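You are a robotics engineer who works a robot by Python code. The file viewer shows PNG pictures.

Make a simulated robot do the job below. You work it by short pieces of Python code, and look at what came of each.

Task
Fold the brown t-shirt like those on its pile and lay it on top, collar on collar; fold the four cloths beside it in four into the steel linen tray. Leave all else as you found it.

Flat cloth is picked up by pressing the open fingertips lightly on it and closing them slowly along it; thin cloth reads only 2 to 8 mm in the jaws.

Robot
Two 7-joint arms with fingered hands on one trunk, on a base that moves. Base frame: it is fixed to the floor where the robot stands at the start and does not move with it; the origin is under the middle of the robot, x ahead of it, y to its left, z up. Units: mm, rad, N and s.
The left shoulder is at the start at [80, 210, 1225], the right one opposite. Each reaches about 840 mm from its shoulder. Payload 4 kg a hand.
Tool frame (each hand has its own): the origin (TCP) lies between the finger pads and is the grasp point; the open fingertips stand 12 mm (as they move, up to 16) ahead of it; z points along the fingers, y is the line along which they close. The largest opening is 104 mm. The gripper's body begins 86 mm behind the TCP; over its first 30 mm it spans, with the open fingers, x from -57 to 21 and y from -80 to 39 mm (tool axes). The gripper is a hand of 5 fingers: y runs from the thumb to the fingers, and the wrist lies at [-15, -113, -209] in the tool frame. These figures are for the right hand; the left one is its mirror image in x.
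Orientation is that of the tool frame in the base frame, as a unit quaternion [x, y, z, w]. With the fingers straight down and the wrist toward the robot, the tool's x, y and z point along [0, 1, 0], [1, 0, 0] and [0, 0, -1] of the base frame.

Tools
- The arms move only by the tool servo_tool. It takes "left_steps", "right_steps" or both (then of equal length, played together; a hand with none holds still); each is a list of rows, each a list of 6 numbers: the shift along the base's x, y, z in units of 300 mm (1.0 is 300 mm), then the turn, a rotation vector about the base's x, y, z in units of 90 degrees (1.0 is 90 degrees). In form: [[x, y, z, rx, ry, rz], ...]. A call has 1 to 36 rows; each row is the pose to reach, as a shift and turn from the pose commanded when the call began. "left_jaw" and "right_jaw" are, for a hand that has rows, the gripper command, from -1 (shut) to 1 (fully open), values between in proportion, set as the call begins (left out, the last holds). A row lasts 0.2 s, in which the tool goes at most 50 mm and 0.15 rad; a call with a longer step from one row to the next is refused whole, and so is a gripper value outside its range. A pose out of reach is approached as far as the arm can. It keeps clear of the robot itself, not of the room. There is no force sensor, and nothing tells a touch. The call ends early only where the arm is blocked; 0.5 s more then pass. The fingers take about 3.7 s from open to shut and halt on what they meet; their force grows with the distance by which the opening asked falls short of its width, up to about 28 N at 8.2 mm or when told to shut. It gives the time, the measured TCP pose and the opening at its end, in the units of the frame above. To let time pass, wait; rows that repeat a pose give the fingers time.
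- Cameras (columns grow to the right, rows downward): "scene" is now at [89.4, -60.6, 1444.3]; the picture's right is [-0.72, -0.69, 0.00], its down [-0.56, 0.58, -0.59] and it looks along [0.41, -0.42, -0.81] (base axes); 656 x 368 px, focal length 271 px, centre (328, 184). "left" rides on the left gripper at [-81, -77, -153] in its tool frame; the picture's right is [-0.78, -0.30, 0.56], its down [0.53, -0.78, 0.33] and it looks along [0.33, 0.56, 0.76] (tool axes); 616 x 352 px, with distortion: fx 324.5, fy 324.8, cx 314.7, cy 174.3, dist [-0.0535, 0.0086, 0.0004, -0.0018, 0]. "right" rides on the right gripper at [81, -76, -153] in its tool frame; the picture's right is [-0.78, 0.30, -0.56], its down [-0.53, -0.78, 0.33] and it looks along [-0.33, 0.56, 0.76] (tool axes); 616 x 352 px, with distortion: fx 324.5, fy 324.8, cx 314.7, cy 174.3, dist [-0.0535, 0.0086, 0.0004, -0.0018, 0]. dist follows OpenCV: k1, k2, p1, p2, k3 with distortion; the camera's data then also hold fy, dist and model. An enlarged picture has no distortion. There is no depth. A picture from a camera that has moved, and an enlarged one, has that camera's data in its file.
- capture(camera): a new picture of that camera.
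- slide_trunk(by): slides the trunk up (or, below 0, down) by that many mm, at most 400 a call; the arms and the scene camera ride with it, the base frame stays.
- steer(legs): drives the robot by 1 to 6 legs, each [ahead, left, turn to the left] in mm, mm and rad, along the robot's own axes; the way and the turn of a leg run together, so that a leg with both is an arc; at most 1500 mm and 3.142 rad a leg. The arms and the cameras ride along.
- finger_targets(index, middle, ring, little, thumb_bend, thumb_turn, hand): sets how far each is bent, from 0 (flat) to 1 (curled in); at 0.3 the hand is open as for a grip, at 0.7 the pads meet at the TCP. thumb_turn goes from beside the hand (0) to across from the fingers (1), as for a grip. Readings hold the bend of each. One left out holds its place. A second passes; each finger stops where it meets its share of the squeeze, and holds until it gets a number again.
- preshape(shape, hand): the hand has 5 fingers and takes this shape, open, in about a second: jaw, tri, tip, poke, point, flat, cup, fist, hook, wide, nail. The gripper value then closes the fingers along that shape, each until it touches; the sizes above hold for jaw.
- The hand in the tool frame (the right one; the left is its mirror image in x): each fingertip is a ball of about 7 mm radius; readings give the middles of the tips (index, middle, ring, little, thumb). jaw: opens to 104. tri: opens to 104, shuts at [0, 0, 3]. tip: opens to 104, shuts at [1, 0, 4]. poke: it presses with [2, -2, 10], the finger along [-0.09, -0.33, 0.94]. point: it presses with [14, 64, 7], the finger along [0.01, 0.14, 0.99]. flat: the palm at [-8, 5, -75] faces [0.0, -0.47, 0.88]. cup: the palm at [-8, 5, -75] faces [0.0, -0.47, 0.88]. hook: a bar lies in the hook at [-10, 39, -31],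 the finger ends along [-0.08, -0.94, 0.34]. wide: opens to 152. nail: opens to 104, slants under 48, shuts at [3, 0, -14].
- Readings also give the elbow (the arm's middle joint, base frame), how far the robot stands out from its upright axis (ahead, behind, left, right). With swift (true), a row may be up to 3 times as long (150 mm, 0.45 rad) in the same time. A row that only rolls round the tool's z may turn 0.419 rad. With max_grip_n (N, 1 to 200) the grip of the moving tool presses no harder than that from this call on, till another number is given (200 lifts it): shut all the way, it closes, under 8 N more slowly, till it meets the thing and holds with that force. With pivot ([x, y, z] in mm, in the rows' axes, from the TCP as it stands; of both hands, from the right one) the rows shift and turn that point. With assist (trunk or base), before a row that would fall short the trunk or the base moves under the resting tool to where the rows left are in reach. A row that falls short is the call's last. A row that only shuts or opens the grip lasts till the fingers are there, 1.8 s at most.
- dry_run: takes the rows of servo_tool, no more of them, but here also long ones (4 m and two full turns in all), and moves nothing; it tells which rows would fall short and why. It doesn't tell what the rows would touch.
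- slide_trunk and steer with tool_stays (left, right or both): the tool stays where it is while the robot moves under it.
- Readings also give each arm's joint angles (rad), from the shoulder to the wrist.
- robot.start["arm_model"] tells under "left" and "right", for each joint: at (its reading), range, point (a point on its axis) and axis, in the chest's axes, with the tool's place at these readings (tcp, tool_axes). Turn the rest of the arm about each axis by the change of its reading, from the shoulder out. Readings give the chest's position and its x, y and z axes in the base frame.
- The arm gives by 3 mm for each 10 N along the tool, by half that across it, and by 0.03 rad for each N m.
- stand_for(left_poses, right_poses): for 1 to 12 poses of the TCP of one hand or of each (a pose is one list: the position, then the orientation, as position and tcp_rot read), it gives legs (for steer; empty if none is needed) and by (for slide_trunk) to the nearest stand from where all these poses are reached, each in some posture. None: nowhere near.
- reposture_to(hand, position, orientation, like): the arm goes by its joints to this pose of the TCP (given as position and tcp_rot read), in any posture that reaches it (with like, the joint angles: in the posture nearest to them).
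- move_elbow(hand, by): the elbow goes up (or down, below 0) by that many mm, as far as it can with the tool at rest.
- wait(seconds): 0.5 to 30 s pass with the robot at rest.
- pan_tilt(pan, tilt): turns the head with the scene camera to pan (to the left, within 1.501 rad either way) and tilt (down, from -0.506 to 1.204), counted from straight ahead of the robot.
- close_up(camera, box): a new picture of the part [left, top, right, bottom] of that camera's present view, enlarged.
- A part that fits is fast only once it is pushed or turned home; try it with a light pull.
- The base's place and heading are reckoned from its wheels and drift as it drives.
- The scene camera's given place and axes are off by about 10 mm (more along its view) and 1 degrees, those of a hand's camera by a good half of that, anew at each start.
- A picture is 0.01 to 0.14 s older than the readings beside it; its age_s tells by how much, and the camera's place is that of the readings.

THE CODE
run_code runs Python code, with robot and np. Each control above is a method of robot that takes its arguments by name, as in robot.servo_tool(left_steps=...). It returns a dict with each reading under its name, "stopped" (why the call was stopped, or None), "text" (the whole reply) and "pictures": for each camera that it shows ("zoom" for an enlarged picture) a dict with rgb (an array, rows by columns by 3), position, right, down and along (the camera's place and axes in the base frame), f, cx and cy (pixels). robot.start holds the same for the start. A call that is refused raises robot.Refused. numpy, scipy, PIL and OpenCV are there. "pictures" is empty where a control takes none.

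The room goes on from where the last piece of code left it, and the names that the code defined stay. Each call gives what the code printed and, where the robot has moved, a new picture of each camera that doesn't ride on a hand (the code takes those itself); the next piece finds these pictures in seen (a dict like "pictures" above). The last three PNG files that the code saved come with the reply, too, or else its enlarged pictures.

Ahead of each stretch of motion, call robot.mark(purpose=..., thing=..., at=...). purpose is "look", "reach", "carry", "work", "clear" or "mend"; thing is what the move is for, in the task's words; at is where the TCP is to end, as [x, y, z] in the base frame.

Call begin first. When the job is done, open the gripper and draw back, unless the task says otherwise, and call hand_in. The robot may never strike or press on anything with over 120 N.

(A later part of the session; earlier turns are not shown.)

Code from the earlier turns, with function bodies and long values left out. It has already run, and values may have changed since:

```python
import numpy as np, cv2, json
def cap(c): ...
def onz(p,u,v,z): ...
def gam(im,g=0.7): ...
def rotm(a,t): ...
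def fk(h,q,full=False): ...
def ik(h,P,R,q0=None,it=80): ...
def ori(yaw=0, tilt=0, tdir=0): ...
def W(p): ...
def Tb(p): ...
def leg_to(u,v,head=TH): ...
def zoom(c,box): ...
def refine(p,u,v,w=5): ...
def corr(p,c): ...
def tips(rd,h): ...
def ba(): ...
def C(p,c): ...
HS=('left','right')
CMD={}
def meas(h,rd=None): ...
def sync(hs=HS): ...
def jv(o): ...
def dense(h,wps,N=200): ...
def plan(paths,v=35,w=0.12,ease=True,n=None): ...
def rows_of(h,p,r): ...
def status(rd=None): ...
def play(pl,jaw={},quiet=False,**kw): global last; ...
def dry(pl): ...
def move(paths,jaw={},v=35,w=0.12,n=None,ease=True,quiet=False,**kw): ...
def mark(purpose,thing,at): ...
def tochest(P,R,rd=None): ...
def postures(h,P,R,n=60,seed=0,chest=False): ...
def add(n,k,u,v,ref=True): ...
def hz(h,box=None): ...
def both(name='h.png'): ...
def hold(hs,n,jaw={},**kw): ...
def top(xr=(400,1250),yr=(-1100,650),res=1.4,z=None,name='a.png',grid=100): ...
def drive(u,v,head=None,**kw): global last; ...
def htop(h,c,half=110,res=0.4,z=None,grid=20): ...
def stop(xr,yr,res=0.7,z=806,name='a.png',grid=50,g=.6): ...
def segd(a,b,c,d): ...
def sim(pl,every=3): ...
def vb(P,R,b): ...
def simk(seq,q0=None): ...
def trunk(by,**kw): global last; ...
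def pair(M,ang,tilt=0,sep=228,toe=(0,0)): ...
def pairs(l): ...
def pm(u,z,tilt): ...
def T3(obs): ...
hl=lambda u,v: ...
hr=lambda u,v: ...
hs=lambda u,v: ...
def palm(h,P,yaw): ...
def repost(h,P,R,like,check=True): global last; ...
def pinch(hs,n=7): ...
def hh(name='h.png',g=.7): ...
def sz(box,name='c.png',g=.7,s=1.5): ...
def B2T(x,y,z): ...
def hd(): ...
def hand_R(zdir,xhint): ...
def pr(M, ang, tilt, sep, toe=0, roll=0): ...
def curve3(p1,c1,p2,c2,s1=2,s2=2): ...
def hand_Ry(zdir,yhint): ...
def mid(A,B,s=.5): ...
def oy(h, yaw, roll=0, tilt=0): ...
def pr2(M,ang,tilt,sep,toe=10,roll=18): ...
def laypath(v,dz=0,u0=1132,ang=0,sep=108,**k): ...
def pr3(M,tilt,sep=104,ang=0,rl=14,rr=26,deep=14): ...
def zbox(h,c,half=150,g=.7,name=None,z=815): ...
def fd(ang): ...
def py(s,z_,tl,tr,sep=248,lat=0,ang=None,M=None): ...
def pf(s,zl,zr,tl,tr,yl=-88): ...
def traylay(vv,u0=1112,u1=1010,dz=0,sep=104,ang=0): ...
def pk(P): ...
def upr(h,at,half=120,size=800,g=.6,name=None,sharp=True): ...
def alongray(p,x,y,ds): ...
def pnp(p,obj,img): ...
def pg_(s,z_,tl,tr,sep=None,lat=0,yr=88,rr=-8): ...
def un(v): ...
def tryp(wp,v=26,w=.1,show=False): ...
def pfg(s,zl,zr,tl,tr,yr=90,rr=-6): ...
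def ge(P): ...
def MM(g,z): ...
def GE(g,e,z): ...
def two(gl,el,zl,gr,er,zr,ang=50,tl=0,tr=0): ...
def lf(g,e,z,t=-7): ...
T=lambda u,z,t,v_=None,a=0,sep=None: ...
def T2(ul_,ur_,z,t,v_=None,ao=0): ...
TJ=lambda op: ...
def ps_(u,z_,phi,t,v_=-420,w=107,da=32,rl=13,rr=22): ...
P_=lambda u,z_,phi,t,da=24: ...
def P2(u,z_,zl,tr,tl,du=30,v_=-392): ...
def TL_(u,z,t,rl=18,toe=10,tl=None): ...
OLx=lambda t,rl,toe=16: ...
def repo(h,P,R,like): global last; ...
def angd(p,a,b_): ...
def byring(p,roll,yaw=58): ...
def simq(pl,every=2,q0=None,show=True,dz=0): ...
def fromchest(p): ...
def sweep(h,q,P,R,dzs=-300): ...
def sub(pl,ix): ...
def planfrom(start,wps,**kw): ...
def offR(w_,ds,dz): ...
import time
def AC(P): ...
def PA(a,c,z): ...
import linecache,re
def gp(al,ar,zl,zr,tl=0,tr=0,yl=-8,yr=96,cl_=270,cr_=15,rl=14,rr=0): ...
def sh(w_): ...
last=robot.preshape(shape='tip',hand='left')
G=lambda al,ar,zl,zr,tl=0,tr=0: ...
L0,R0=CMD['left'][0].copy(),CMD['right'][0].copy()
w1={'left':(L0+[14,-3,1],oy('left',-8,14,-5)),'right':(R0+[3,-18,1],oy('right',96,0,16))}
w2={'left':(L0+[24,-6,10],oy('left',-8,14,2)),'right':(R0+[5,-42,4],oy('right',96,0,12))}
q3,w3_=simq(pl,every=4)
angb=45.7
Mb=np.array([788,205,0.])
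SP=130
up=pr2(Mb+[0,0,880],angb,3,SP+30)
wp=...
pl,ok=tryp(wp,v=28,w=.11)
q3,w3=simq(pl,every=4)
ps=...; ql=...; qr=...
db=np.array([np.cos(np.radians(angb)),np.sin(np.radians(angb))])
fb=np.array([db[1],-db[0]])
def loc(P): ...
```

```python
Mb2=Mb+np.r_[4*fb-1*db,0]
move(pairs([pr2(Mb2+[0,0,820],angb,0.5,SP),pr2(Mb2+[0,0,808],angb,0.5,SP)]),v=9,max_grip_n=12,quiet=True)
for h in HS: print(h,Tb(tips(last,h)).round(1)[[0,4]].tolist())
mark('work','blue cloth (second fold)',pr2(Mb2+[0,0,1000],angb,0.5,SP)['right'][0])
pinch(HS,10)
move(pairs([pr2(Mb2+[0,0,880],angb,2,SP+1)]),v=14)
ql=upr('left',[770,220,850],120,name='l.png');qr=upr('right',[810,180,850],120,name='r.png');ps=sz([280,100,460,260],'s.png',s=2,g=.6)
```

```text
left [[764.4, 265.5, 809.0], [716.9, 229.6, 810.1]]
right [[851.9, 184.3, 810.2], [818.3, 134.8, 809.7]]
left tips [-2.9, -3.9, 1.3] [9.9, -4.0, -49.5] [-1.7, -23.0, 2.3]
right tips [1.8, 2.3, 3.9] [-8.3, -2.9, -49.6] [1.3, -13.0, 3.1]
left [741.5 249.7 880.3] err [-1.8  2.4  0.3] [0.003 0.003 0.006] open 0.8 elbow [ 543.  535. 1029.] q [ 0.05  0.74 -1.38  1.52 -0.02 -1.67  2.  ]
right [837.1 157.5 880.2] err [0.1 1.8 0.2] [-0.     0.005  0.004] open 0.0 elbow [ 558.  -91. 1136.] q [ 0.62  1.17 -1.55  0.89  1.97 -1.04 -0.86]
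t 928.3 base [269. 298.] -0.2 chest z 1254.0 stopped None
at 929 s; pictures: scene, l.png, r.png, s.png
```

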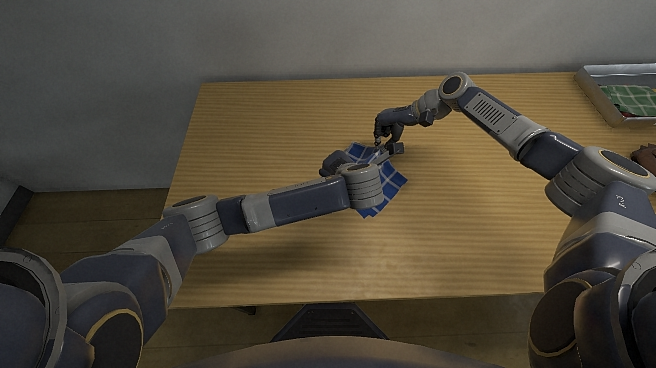

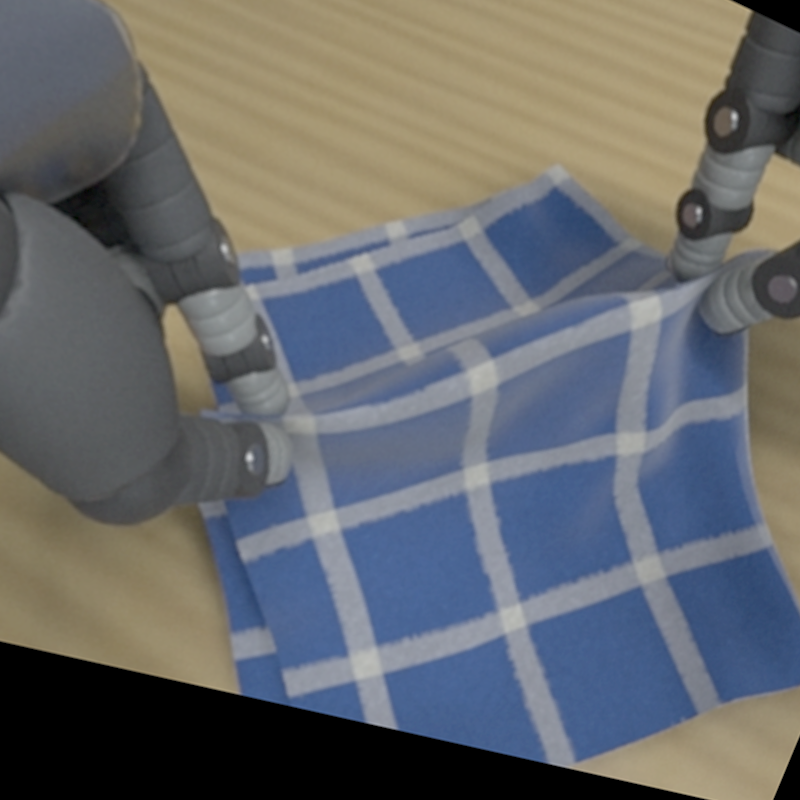

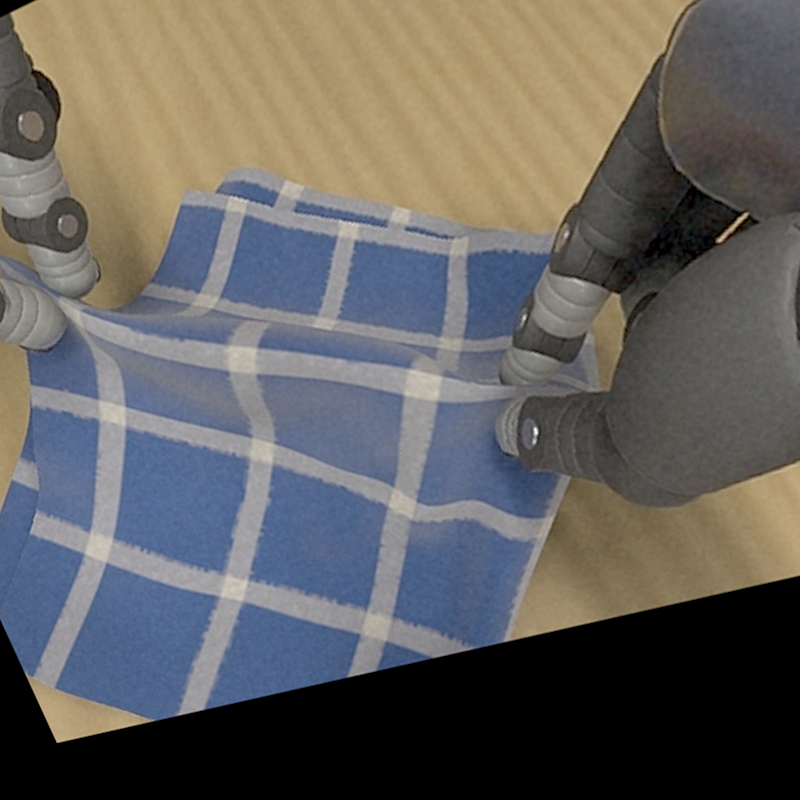

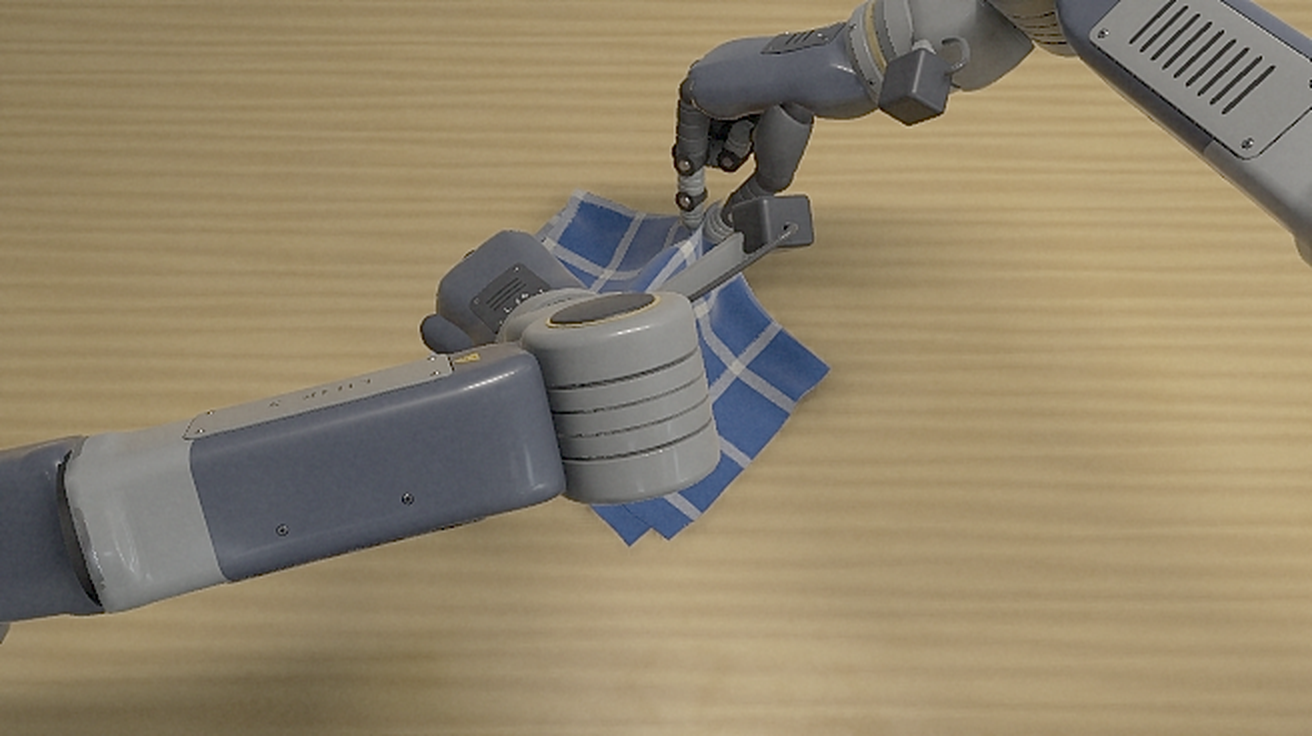

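```python
SP=131
CP=B2T(620,0,1075)
wp=[pr2(Mb2+[0,0,965],angb,9,SP),pr2(Mb2+[18,14,1020],36,15,SP),pr2((Mb2+CP)/2*[1,1,0]+[12,5,1055],20,21,SP),pr2(CP,hd(),28,SP)]
pl,ok=tryp(wp,v=20,w=.07);q3,w3=simq(pl,every=4)
if ok and w3<3:
    play(pl);time.sleep(1)
    print(last['left_fingertips'][0],last['left_fingertips'][4],last['right_fingertips'][0],last['right_fingertips'][4])
    c_=CP+[0,0,-70]
    ql=upr('left',c_,120,name='l.png');qr=upr('right',c_,120,name='r.png');ps=sz([260,70,400,180],'s.png',s=2,g=.6)
```

```text
20 every row is in reach
0  l e0 elb[ 280.  237. -221.] q[ 0.03  0.75 -1.37  1.52 -0.01 -1.68  2.  ] | r e0 elb[ 289. -389. -116.] q[ 0.64  1.17 -1.54  0.91  1.98 -1.05 -0.86] |
4  l e0 elb[ 306.  221. -195.] q[-0.04  0.88 -1.32  1.61  0.   -1.88  1.94] | r e0 elb[ 275. -414.  -97.] q[ 0.74  1.24 -1.49  1.08  2.01 -1.06 -0.8 ] |
8  l e0 elb[ 325.  255. -166.] q[ 0.1   1.   -1.34  1.75  0.04 -1.83  1.72] | r e0 elb[ 253. -439.  -81.] q[ 0.85  1.3  -1.47  1.31  1.95 -0.87 -0.55] |
12  l e0 elb[ 312.  328. -148.] q[ 0.39  1.07 -1.37  1.82  0.15 -1.47  1.44] | r e0 elb[ 258. -445.  -45.] q[ 0.85  1.42 -1.59  1.47  1.71 -0.54 -0.07] |
16  l e0 elb[ 285.  383. -134.] q[ 0.62  1.12 -1.38  1.76  0.34 -1.04  1.14] | r e0 elb[ 274. -434.  -34.] q[ 0.79  1.45 -1.63  1.63  0.85 -0.51  0.91] |
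19  l e0 elb[ 274.  406. -119.] q[ 0.71  1.17 -1.4   1.68  0.52 -0.8   0.94] | r e0 elb[ 283. -415.  -75.] q[ 0.72  1.32 -1.54  1.68  0.51 -0.73  1.14] |
left [ 887.2  363.1 1074.3] err [-1.5  2.2 -0.7] [-0.005  0.005  0.005] open 0.7 elbow [ 540.  703. 1136.] q [ 0.72  1.18 -1.41  1.7   0.52 -0.8   0.96]
right [ 888.1  231.6 1074.6] err [-0.2  1.6 -0.4] [-0.003 -0.007  0.006] open 0.0 elbow [ 549. -121. 1177.] q [ 0.72  1.31 -1.54  1.69  0.49 -0.73  1.14]
t 935.9 base [268. 298.] -0.2 chest z 1253.9 stopped None
[-2.9, -3.9, 1.3] [-1.6, -18.8, 3.0] [1.4, 3.9, 3.9] [0.0, -11.5, 3.1]
at 936 s; pictures: scene, l.png, r.png, s.png
```

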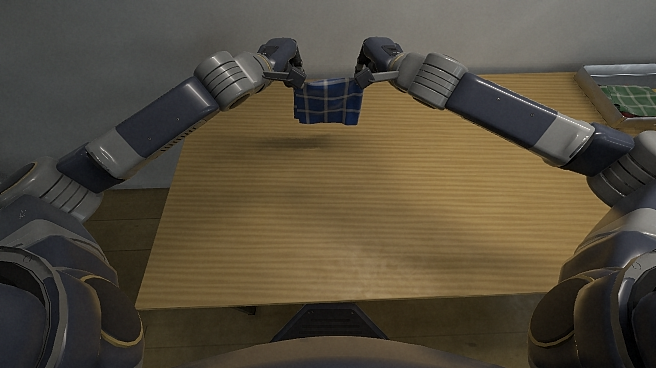

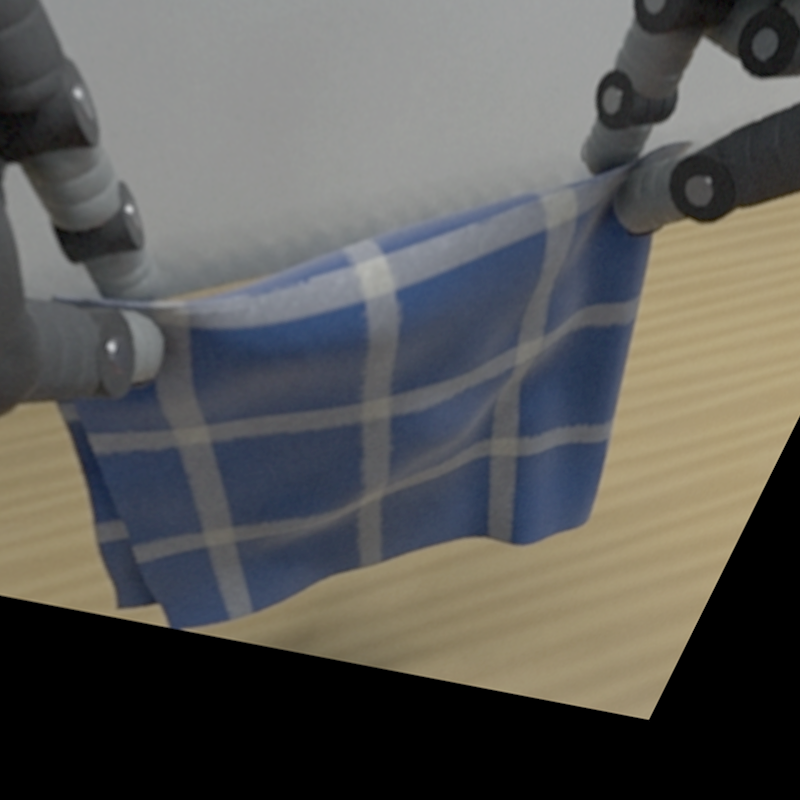

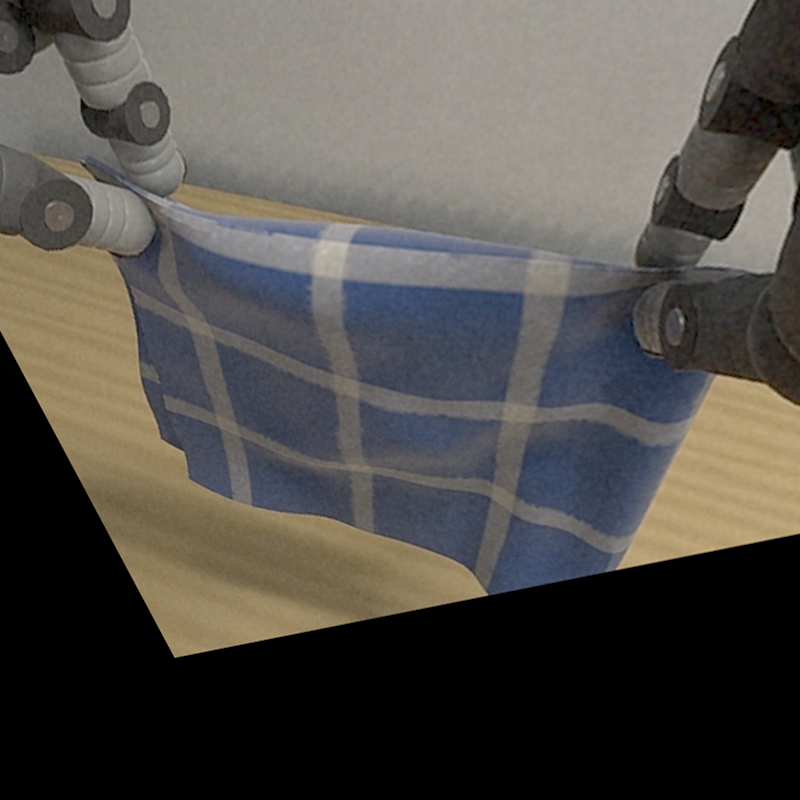

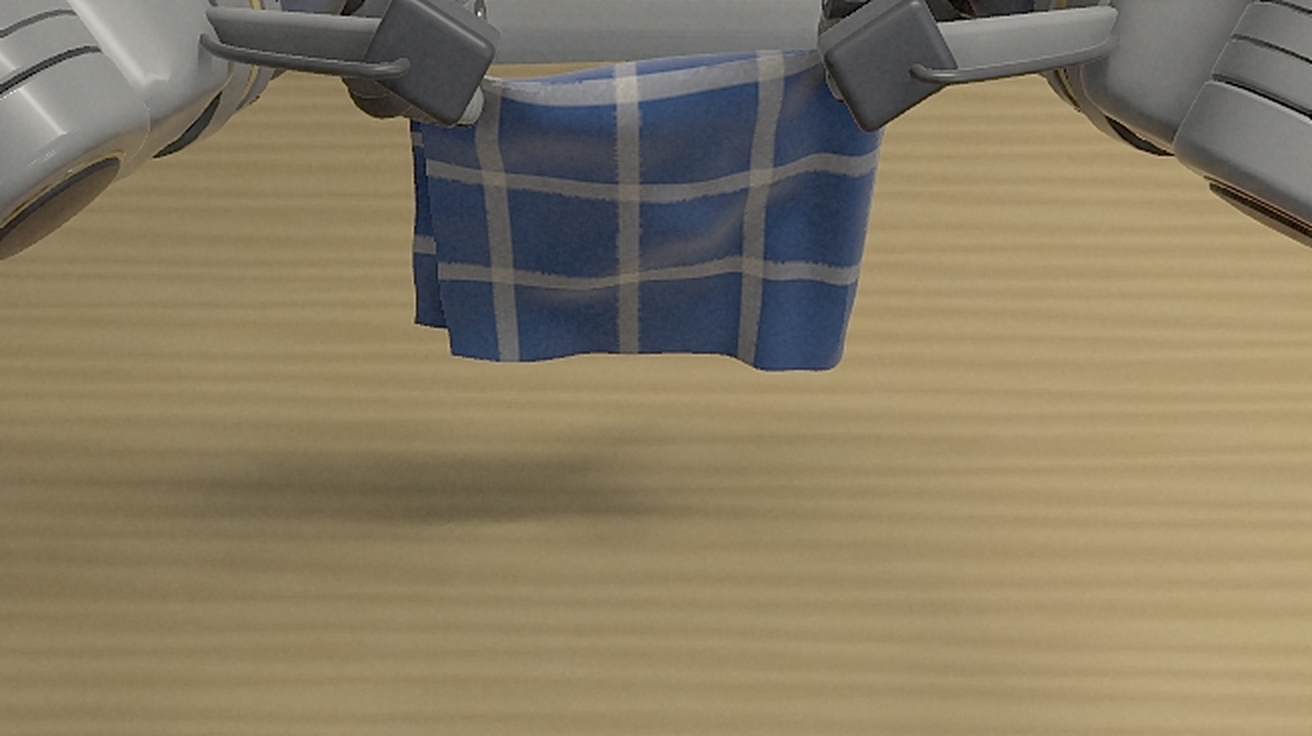

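```python
S=C(cap('scene'),'scene')
print('front edge',Tb(onz(S,200,308,800.5)).round(0),Tb(onz(S,500,295.5,800.5)).round(0),'corner',Tb(onz(S,136,310,800.5)).round(0))
q=sz([560,50,656,140],'s.png',s=2,g=.6)
p=stop((880,1300),(-900,-500),0.6,z=850,name='a.png')
```

```text
front edge [432. 597. 800.] [ 460. -100.  800.] corner [428. 743. 800.]
at 936 s; pictures: s.png, a.png
```

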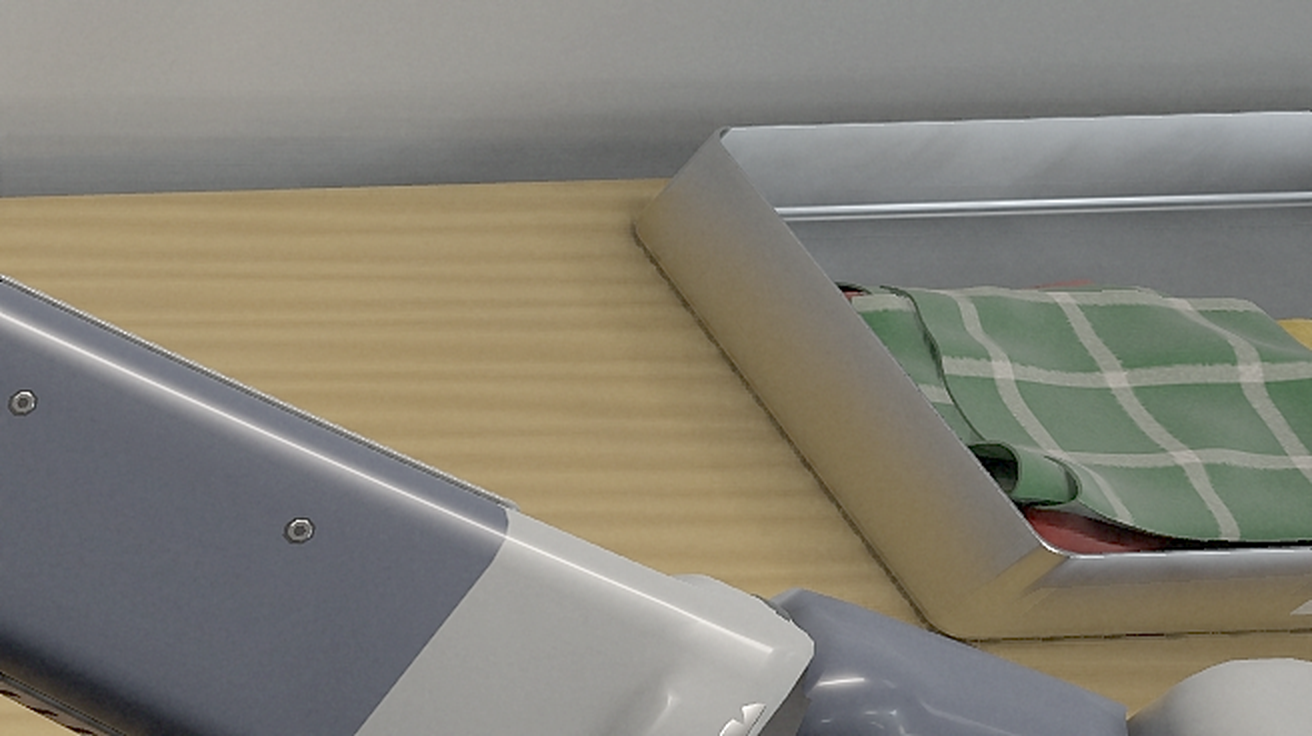

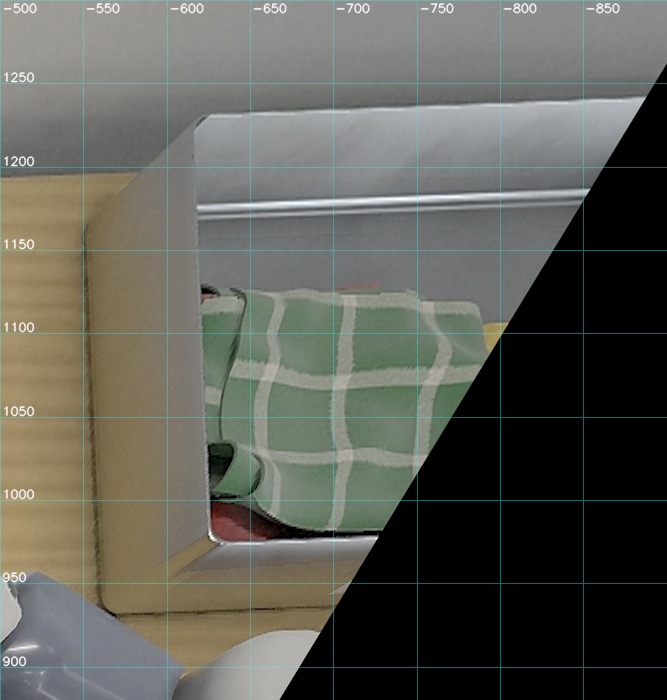

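```python
mark('carry','blue cloth',[1060,-900,1010])
drive(282,-810,0)
time.sleep(1)
print(last['left_fingertips'][0],last['left_fingertips'][4],last['right_fingertips'][0],last['right_fingertips'][4])
p=stop((880,1280),(-1120,-560),0.6,z=850,name='a.png')
ql=upr('left',[1090,-900,830],170,name='l.png');qr=upr('right',[1090,-900,830],170,name='r.png')
```

```text
left [ 904.2 -726.  1074.5] err [-1.6  2.1 -0.7] [-0.004  0.007  0.005] open 0.7 elbow [ 552. -392. 1137.] q [ 0.72  1.18 -1.41  1.7   0.52 -0.8   0.96]
right [ 907.1 -857.2 1074.6] err [-0.2  1.6 -0.4] [-0.003 -0.007  0.006] open 0.0 elbow [  574. -1216.  1177.] q [ 0.72  1.31 -1.54  1.69  0.49 -0.73  1.14]
t 942.3 base [ 286. -802.] 0.7 chest z 1253.9 stopped None
[-2.9, -3.9, 1.3] [-1.6, -18.8, 3.0] [1.4, 3.9, 3.9] [0.0, -11.5, 3.1]
at 944 s; pictures: scene, a.png, l.png, r.png
```

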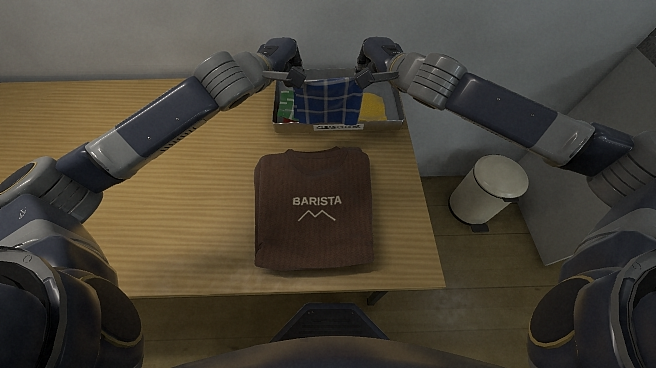

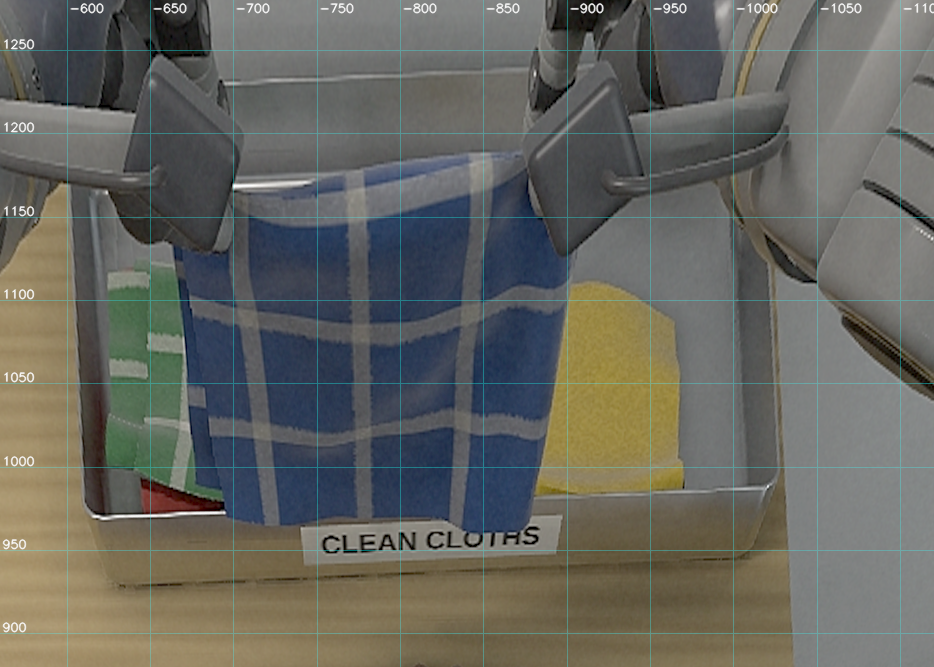

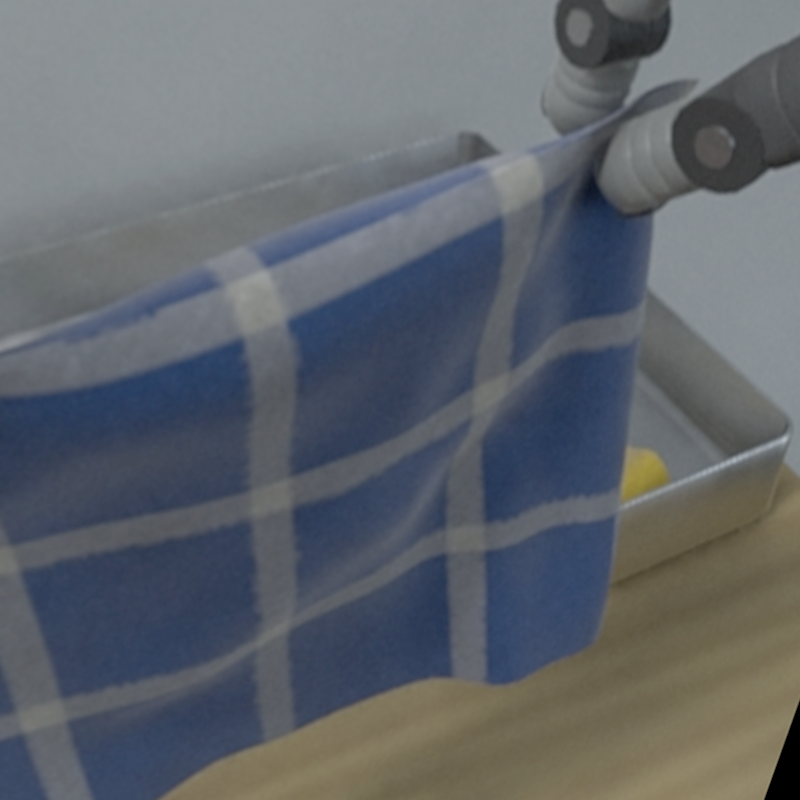

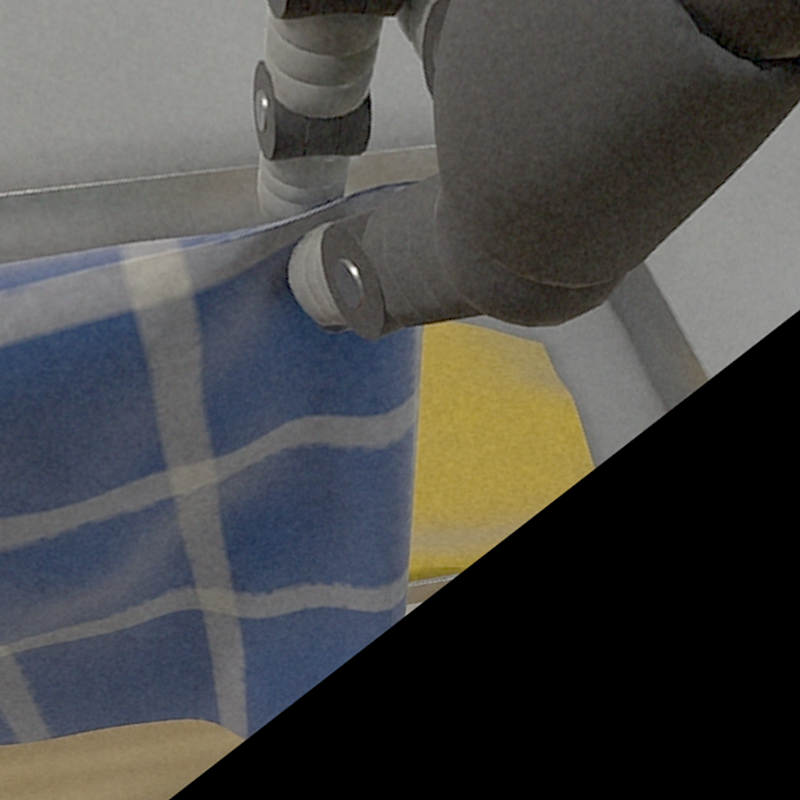

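```python
q=sz([250,270,450,368],'s.png',s=2,g=.45)
S=C(cap('scene'),'scene')
print('edge',Tb(onz(S,200,296,800.5)).round(0),Tb(onz(S,440,288,800.5)).round(0))
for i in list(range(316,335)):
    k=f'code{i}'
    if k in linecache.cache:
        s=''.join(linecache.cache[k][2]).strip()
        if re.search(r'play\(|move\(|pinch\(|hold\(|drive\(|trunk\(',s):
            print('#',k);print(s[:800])
```

```text
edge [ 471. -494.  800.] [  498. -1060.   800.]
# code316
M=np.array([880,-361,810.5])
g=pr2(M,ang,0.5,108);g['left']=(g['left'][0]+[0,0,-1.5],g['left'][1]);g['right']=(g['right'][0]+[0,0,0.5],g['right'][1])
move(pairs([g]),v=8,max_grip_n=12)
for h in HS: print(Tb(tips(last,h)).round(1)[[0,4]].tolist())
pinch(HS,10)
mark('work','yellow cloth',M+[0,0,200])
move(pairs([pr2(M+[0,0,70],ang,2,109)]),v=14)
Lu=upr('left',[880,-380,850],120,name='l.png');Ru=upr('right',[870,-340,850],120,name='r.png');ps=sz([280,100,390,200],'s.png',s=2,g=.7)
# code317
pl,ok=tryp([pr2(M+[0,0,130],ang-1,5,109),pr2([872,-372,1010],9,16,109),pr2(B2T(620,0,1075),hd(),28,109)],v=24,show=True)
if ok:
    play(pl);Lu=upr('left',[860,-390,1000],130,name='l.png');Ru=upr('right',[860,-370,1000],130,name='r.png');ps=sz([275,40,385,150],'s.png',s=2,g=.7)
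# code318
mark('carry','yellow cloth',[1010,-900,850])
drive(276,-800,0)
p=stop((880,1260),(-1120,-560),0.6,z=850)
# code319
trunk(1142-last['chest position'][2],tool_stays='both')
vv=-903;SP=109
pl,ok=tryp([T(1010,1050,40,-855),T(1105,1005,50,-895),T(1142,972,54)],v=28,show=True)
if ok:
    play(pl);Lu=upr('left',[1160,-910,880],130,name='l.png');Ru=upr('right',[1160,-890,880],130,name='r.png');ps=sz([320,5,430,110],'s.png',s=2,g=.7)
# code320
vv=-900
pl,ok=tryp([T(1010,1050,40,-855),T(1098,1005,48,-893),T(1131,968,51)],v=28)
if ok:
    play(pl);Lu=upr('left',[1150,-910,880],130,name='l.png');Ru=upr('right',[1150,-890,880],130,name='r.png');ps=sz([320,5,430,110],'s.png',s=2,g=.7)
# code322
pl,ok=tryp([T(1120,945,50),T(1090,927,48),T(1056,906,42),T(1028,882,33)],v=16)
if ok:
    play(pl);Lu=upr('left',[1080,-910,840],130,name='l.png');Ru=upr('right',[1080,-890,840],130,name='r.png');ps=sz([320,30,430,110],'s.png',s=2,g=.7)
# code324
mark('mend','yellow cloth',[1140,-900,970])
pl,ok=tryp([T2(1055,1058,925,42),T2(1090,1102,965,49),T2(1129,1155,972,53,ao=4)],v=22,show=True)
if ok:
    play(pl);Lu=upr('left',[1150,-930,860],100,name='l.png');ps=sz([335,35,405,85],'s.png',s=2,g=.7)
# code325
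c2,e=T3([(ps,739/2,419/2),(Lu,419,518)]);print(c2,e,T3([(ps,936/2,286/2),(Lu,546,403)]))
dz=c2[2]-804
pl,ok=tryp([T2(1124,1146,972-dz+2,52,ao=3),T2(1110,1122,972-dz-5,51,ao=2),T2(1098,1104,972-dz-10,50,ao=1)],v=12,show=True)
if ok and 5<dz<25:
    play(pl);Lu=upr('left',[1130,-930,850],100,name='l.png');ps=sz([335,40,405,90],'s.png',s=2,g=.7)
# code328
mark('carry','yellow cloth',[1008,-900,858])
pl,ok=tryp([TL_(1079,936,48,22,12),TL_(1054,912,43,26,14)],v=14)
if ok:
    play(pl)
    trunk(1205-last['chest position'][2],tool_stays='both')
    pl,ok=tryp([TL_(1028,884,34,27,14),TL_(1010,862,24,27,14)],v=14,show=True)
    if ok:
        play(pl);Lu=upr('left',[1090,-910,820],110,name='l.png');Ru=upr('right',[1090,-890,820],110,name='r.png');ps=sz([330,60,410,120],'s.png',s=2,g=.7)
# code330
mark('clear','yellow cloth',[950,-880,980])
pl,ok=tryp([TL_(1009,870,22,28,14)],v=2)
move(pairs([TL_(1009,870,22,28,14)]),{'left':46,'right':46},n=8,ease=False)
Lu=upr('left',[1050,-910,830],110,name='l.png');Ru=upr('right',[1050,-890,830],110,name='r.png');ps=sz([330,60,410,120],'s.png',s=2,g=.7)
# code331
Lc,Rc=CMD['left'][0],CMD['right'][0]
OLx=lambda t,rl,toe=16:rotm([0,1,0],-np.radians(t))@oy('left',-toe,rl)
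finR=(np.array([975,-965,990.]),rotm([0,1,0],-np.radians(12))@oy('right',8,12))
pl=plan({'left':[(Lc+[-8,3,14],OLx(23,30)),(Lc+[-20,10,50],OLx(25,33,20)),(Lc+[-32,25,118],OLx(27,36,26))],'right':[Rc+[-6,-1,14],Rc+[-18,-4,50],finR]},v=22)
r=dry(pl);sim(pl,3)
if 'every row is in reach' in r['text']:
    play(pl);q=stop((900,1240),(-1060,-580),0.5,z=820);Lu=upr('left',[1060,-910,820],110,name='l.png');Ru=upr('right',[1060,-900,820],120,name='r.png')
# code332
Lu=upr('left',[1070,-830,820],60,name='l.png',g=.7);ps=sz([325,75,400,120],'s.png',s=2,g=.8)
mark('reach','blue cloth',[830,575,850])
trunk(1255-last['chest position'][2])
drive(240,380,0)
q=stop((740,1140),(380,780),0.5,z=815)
at 944 s; pictures: s.png
```

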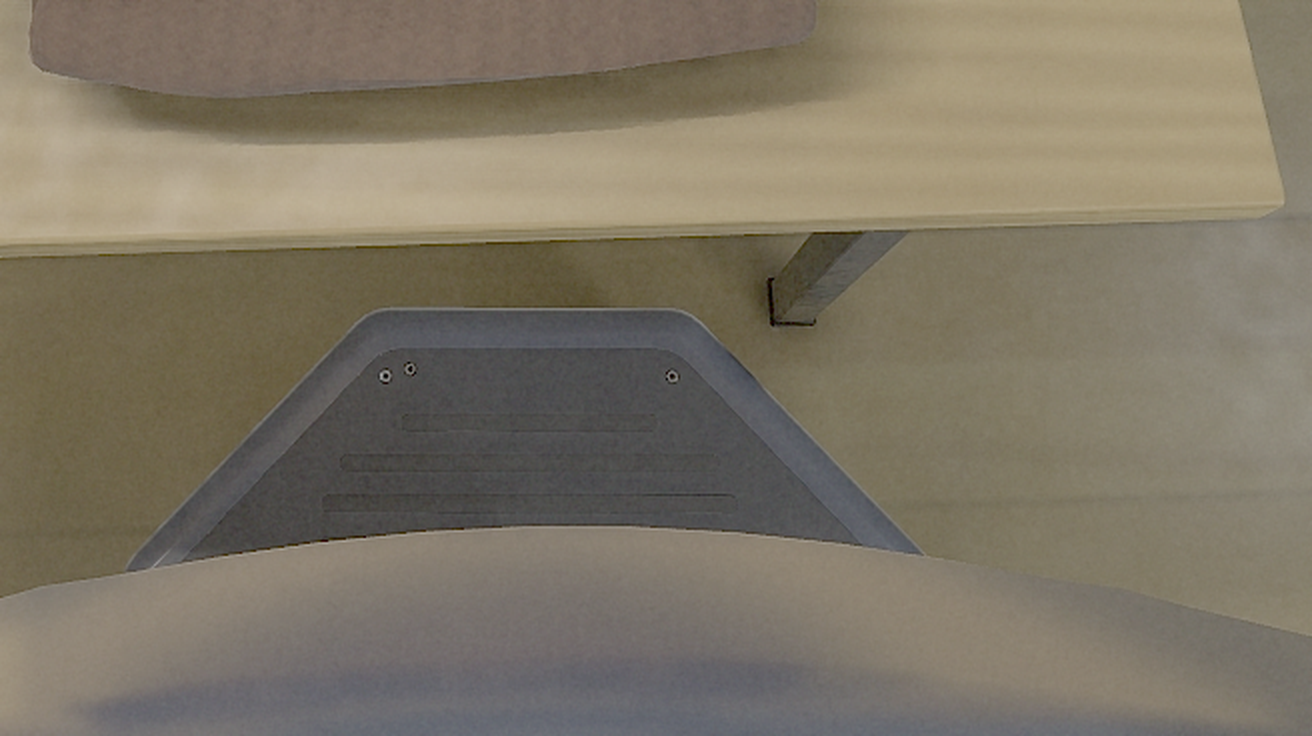

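```python
print('leg',Tb(onz(q,772/2,324/2,0)).round(0),Tb(onz(q,815/2,324/2,0)).round(0))
for z in (150,250,330): print(z,[Tb(onz(q,x/2,y/2,z)).round(0)[:2].tolist() for x,y in [(370,308),(688,310),(925,553),(130,570)]])
print(last['stands out'],last['chest position'],Tb(last['chest position']))
try: print(robot.start['text'][:1500])
except Exception as e: print(e)
```

```text
leg [ 550. -988.    0.] [  551. -1021.     0.]
150 [[538.0, -692.0], [541.0, -912.0], [398.0, -1061.0], [379.0, -546.0]]
250 [[526.0, -700.0], [529.0, -903.0], [397.0, -1041.0], [379.0, -565.0]]
330 [[517.0, -707.0], [519.0, -897.0], [396.0, -1025.0], [379.0, -580.0]]
[650.0, 270.0, 480.0, 490.0] [-49.0, -851.5, 1253.9] [ 287.603 -802.956 1253.9  ]
time: 0.0
left_position: [426.2, -39.8, 1022.3]
left_tcp_rot: [0.707, 0.707, 0.0, -0.001]
left_opening: 103.7
left_shape: jaw
left_bend: [0.3, 0.3, 0.3, 0.3, 0.3, 0.97]
left_fingertips: [[-5.9, 57.7, 3.9], [11.4, 58.6, 4.0], [28.0, 60.1, -0.5], [42.9, 57.1, -19.0], [0.1, -59.4, 2.1]]
left_joint angles: [-0.707, 0.672, -0.105, 1.85, -0.426, -2.009, 0.52]
left_elbow: [211.0, 100.0, 977.0]
right_position: [267.5, -368.6, 935.4]
right_tcp_rot: [0.706, 0.708, -0.001, -0.001]
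right_opening: 103.6
right_shape: jaw
right_bend: [0.3, 0.3, 0.3, 0.3, 0.3, 0.97]
right_fingertips: [[5.3, 58.5, 2.9], [-10.9, 59.7, 3.8], [-28.1, 59.1, -0.1], [-42.9, 57.0, -18.7], [-0.1, -58.5, 2.3]]
right_joint angles: [0.876, 0.014, 0.298, 2.318, 0.641, -1.965, -0.812]
right_elbow: [75.0, -195.0, 924.0]
trunk travel left (down, up): [-600.0, 240.0]
robot x, y, heading: [-0.4, 5.2, 0.001]
stands out: [500.0, 270.0, 300.0, 430.0]
chest position: [1.9, -1.2, 1224.5]
chest axes: [[1.0, 0.0, -0.0016], [0.0, 1.0, 0.001], [0.0016, -0.001, 1.0]]
head pan, tilt: [-0.805, 0.939]
at 944 s; pictures: none, as the robot has not moved
```

```python
mark('carry','blue cloth',[1015,-968,868])
drive(313,-816,0.7)
trunk(1195-last['chest position'][2],tool_stays='both')
vv=-902;SP=131
for uu in (1160,1152,1145):
    wp=[T(1030,1052,39,-858,1),T(1112,1015,47,-895,2),T(uu,985,50,None,3)]
    pl,ok=tryp(wp,v=26)
    if ok: break
q3,w3=simq(pl,every=4);print(uu,ok,w3)
wpb=[T(1135,945,48,None,2),T(1100,925,44,None,2),T(1068,905,38,None,2),T(1040,884,28,None,2),T(1022,868,18,None,2)]
pl2=plan(pairs(wp+wpb),v=20,w=.1);q4,w4=simq(pl2,every=4)
```

```text
left [ 932.3 -740.8 1073.8] err [-1.6  2.1 -0.7] [-0.003  0.008  0.005] open 0.7 elbow [ 579. -406. 1137.] q [ 0.72  1.18 -1.41  1.7   0.52 -0.8   0.96]
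right [ 935.2 -871.8 1073.6] err [-0.2  1.6 -0.4] [-0.002 -0.005  0.006] open 0.0 elbow [  601. -1230.  1177.] q [ 0.72  1.31 -1.54  1.69  0.49 -0.73  1.14]
t 945.1 base [ 311. -816.] 0.7 chest z 1253.9 stopped None
left [ 930.7 -740.3 1074.8] err [-3.1  2.7  0.3] [-0.005  0.005  0.005] open 0.7 elbow [ 593. -402. 1117.] q [ 0.7   1.32 -1.32  1.71  0.67 -0.89  0.94]
right [ 933.2 -871.  1074.5] err [-2.2  2.4  0.5] [-0.003 -0.007  0.006] open 0.0 elbow [  609. -1232.  1162.] q [ 0.71  1.46 -1.46  1.71  0.67 -0.79  1.1 ]
t 946.7 base [ 310. -816.] 0.7 chest z 1196.9 stopped None
12 every row is in reach
0  l e0 elb[295. 403. -81.] q[ 0.66  1.31 -1.33  1.66  0.64 -0.86  0.94] | r e0 elb[ 290. -419.  -37.] q[ 0.72  1.45 -1.47  1.67  0.68 -0.75  1.08] |
4  l e0 elb[ 327.  341. -106.] q[ 0.41  1.22 -1.31  1.31  0.31 -0.61  1.02] | r e0 elb[ 290. -412.  -65.] q[ 0.7   1.36 -1.5   1.36  0.55 -0.39  0.97] |
8  l e0 elb[ 344.  247. -135.] q[ 0.07  1.13 -1.06  0.77 -0.2  -0.27  1.21] | r e0 elb[ 318. -372.  -78.] q[ 0.53  1.31 -1.55  0.84  0.54  0.07  0.9 ] |
11  l e0 elb[ 335.  119. -127.] q[-0.32  1.19  0.39  0.22 -1.05  0.14  0.74] | r e0 elb[ 353. -303.  -77.] q[ 0.26  1.3  -1.66  0.3   0.55  0.4   1.04] |
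1160 True 0.2276276447344735
0  l e0 elb[294. 404. -81.] q[ 0.66  1.31 -1.33  1.67  0.65 -0.86  0.94] | r e0 elb[ 290. -419.  -36.] q[ 0.72  1.45 -1.47  1.68  0.68 -0.76  1.09] |
4  l e0 elb[319. 363. -98.] q[ 0.49  1.25 -1.32  1.44  0.42 -0.7   0.99] | r e0 elb[ 288. -417.  -55.] q[ 0.71  1.39 -1.49  1.47  0.59 -0.51  1.  ] |
8  l e0 elb[ 337.  308. -117.] q[ 0.29  1.19 -1.25  1.12  0.16 -0.49  1.07] | r e0 elb[ 298. -402.  -70.] q[ 0.65  1.33 -1.52  1.18  0.54 -0.22  0.93] |
12  l e0 elb[ 345.  231. -137.] q[ 0.01  1.13 -0.98  0.67 -0.3  -0.22  1.25] | r e0 elb[ 327. -360.  -75.] q[ 0.48  1.32 -1.58  0.74  0.55  0.13  0.92] |
16  l e0 elb[ 327.  125. -145.] q[-0.31  1.13  0.29  0.27 -1.03  0.13  0.83] | r e0 elb[ 345. -313.  -90.] q[ 0.3   1.26 -1.62  0.38  0.57  0.36  0.95] |
20  l e0 elb[ 322.  234. -174.] q[ 0.03  0.98 -1.    0.71 -0.45 -0.23  1.39] | r e0 elb[ 305. -367. -117.] q[ 0.54  1.16 -1.59  0.8   0.58  0.12  0.8 ] |
24  l e0 elb[ 337.  277. -139.] q[ 0.18  1.1  -1.42  0.91  0.34 -0.46  1.13] | r e0 elb[ 318. -386.  -37.] q[ 0.57  1.41 -2.05  0.99  0.85  0.01  1.1 ] |
26  l e0 elb[ 344.  278. -124.] q[ 0.17  1.15 -1.48  0.89  0.58 -0.5   1.02] | r e0 elb[ 341. -355.   13.] q[ 0.46  1.56 -2.37  0.97  1.    0.11  1.32] |
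at 947 s; pictures: scene
```

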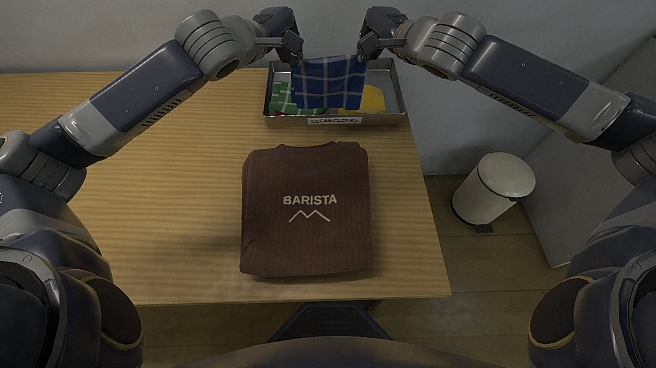

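```python
wp=[T(1030,1052,39,-858,1),T(1110,1015,47,-895,2),T(1154,980,50,None,3)]
pl,ok=tryp(wp,v=24)
if ok:
    play(pl);time.sleep(1)
    Lu=upr('left',[1160,-910,880],130,name='l.png');Ru=upr('right',[1160,-890,880],130,name='r.png');ps=sz([305,15,425,120],'s.png',s=2,g=.7)
```

```text
13 every row is in reach
left [1147.7 -833.1  979.7] err [-2.9  3.5 -0.3] [-0.002  0.005  0.007] open 0.7 elbow [ 640. -660. 1040.] q [-0.24  1.09 -0.17  0.4  -0.3   0.02  0.53]
right [1155.7 -965.   980.8] err [-1.7  2.4  0.8] [-0.003 -0.006  0.007] open 0.0 elbow [  661. -1133.  1112.] q [ 0.32  1.29 -1.6   0.43  0.54  0.35  0.96]
t 953.1 base [ 310. -816.] 0.7 chest z 1195.2 stopped None
at 954 s; pictures: scene, l.png, r.png, s.png
```

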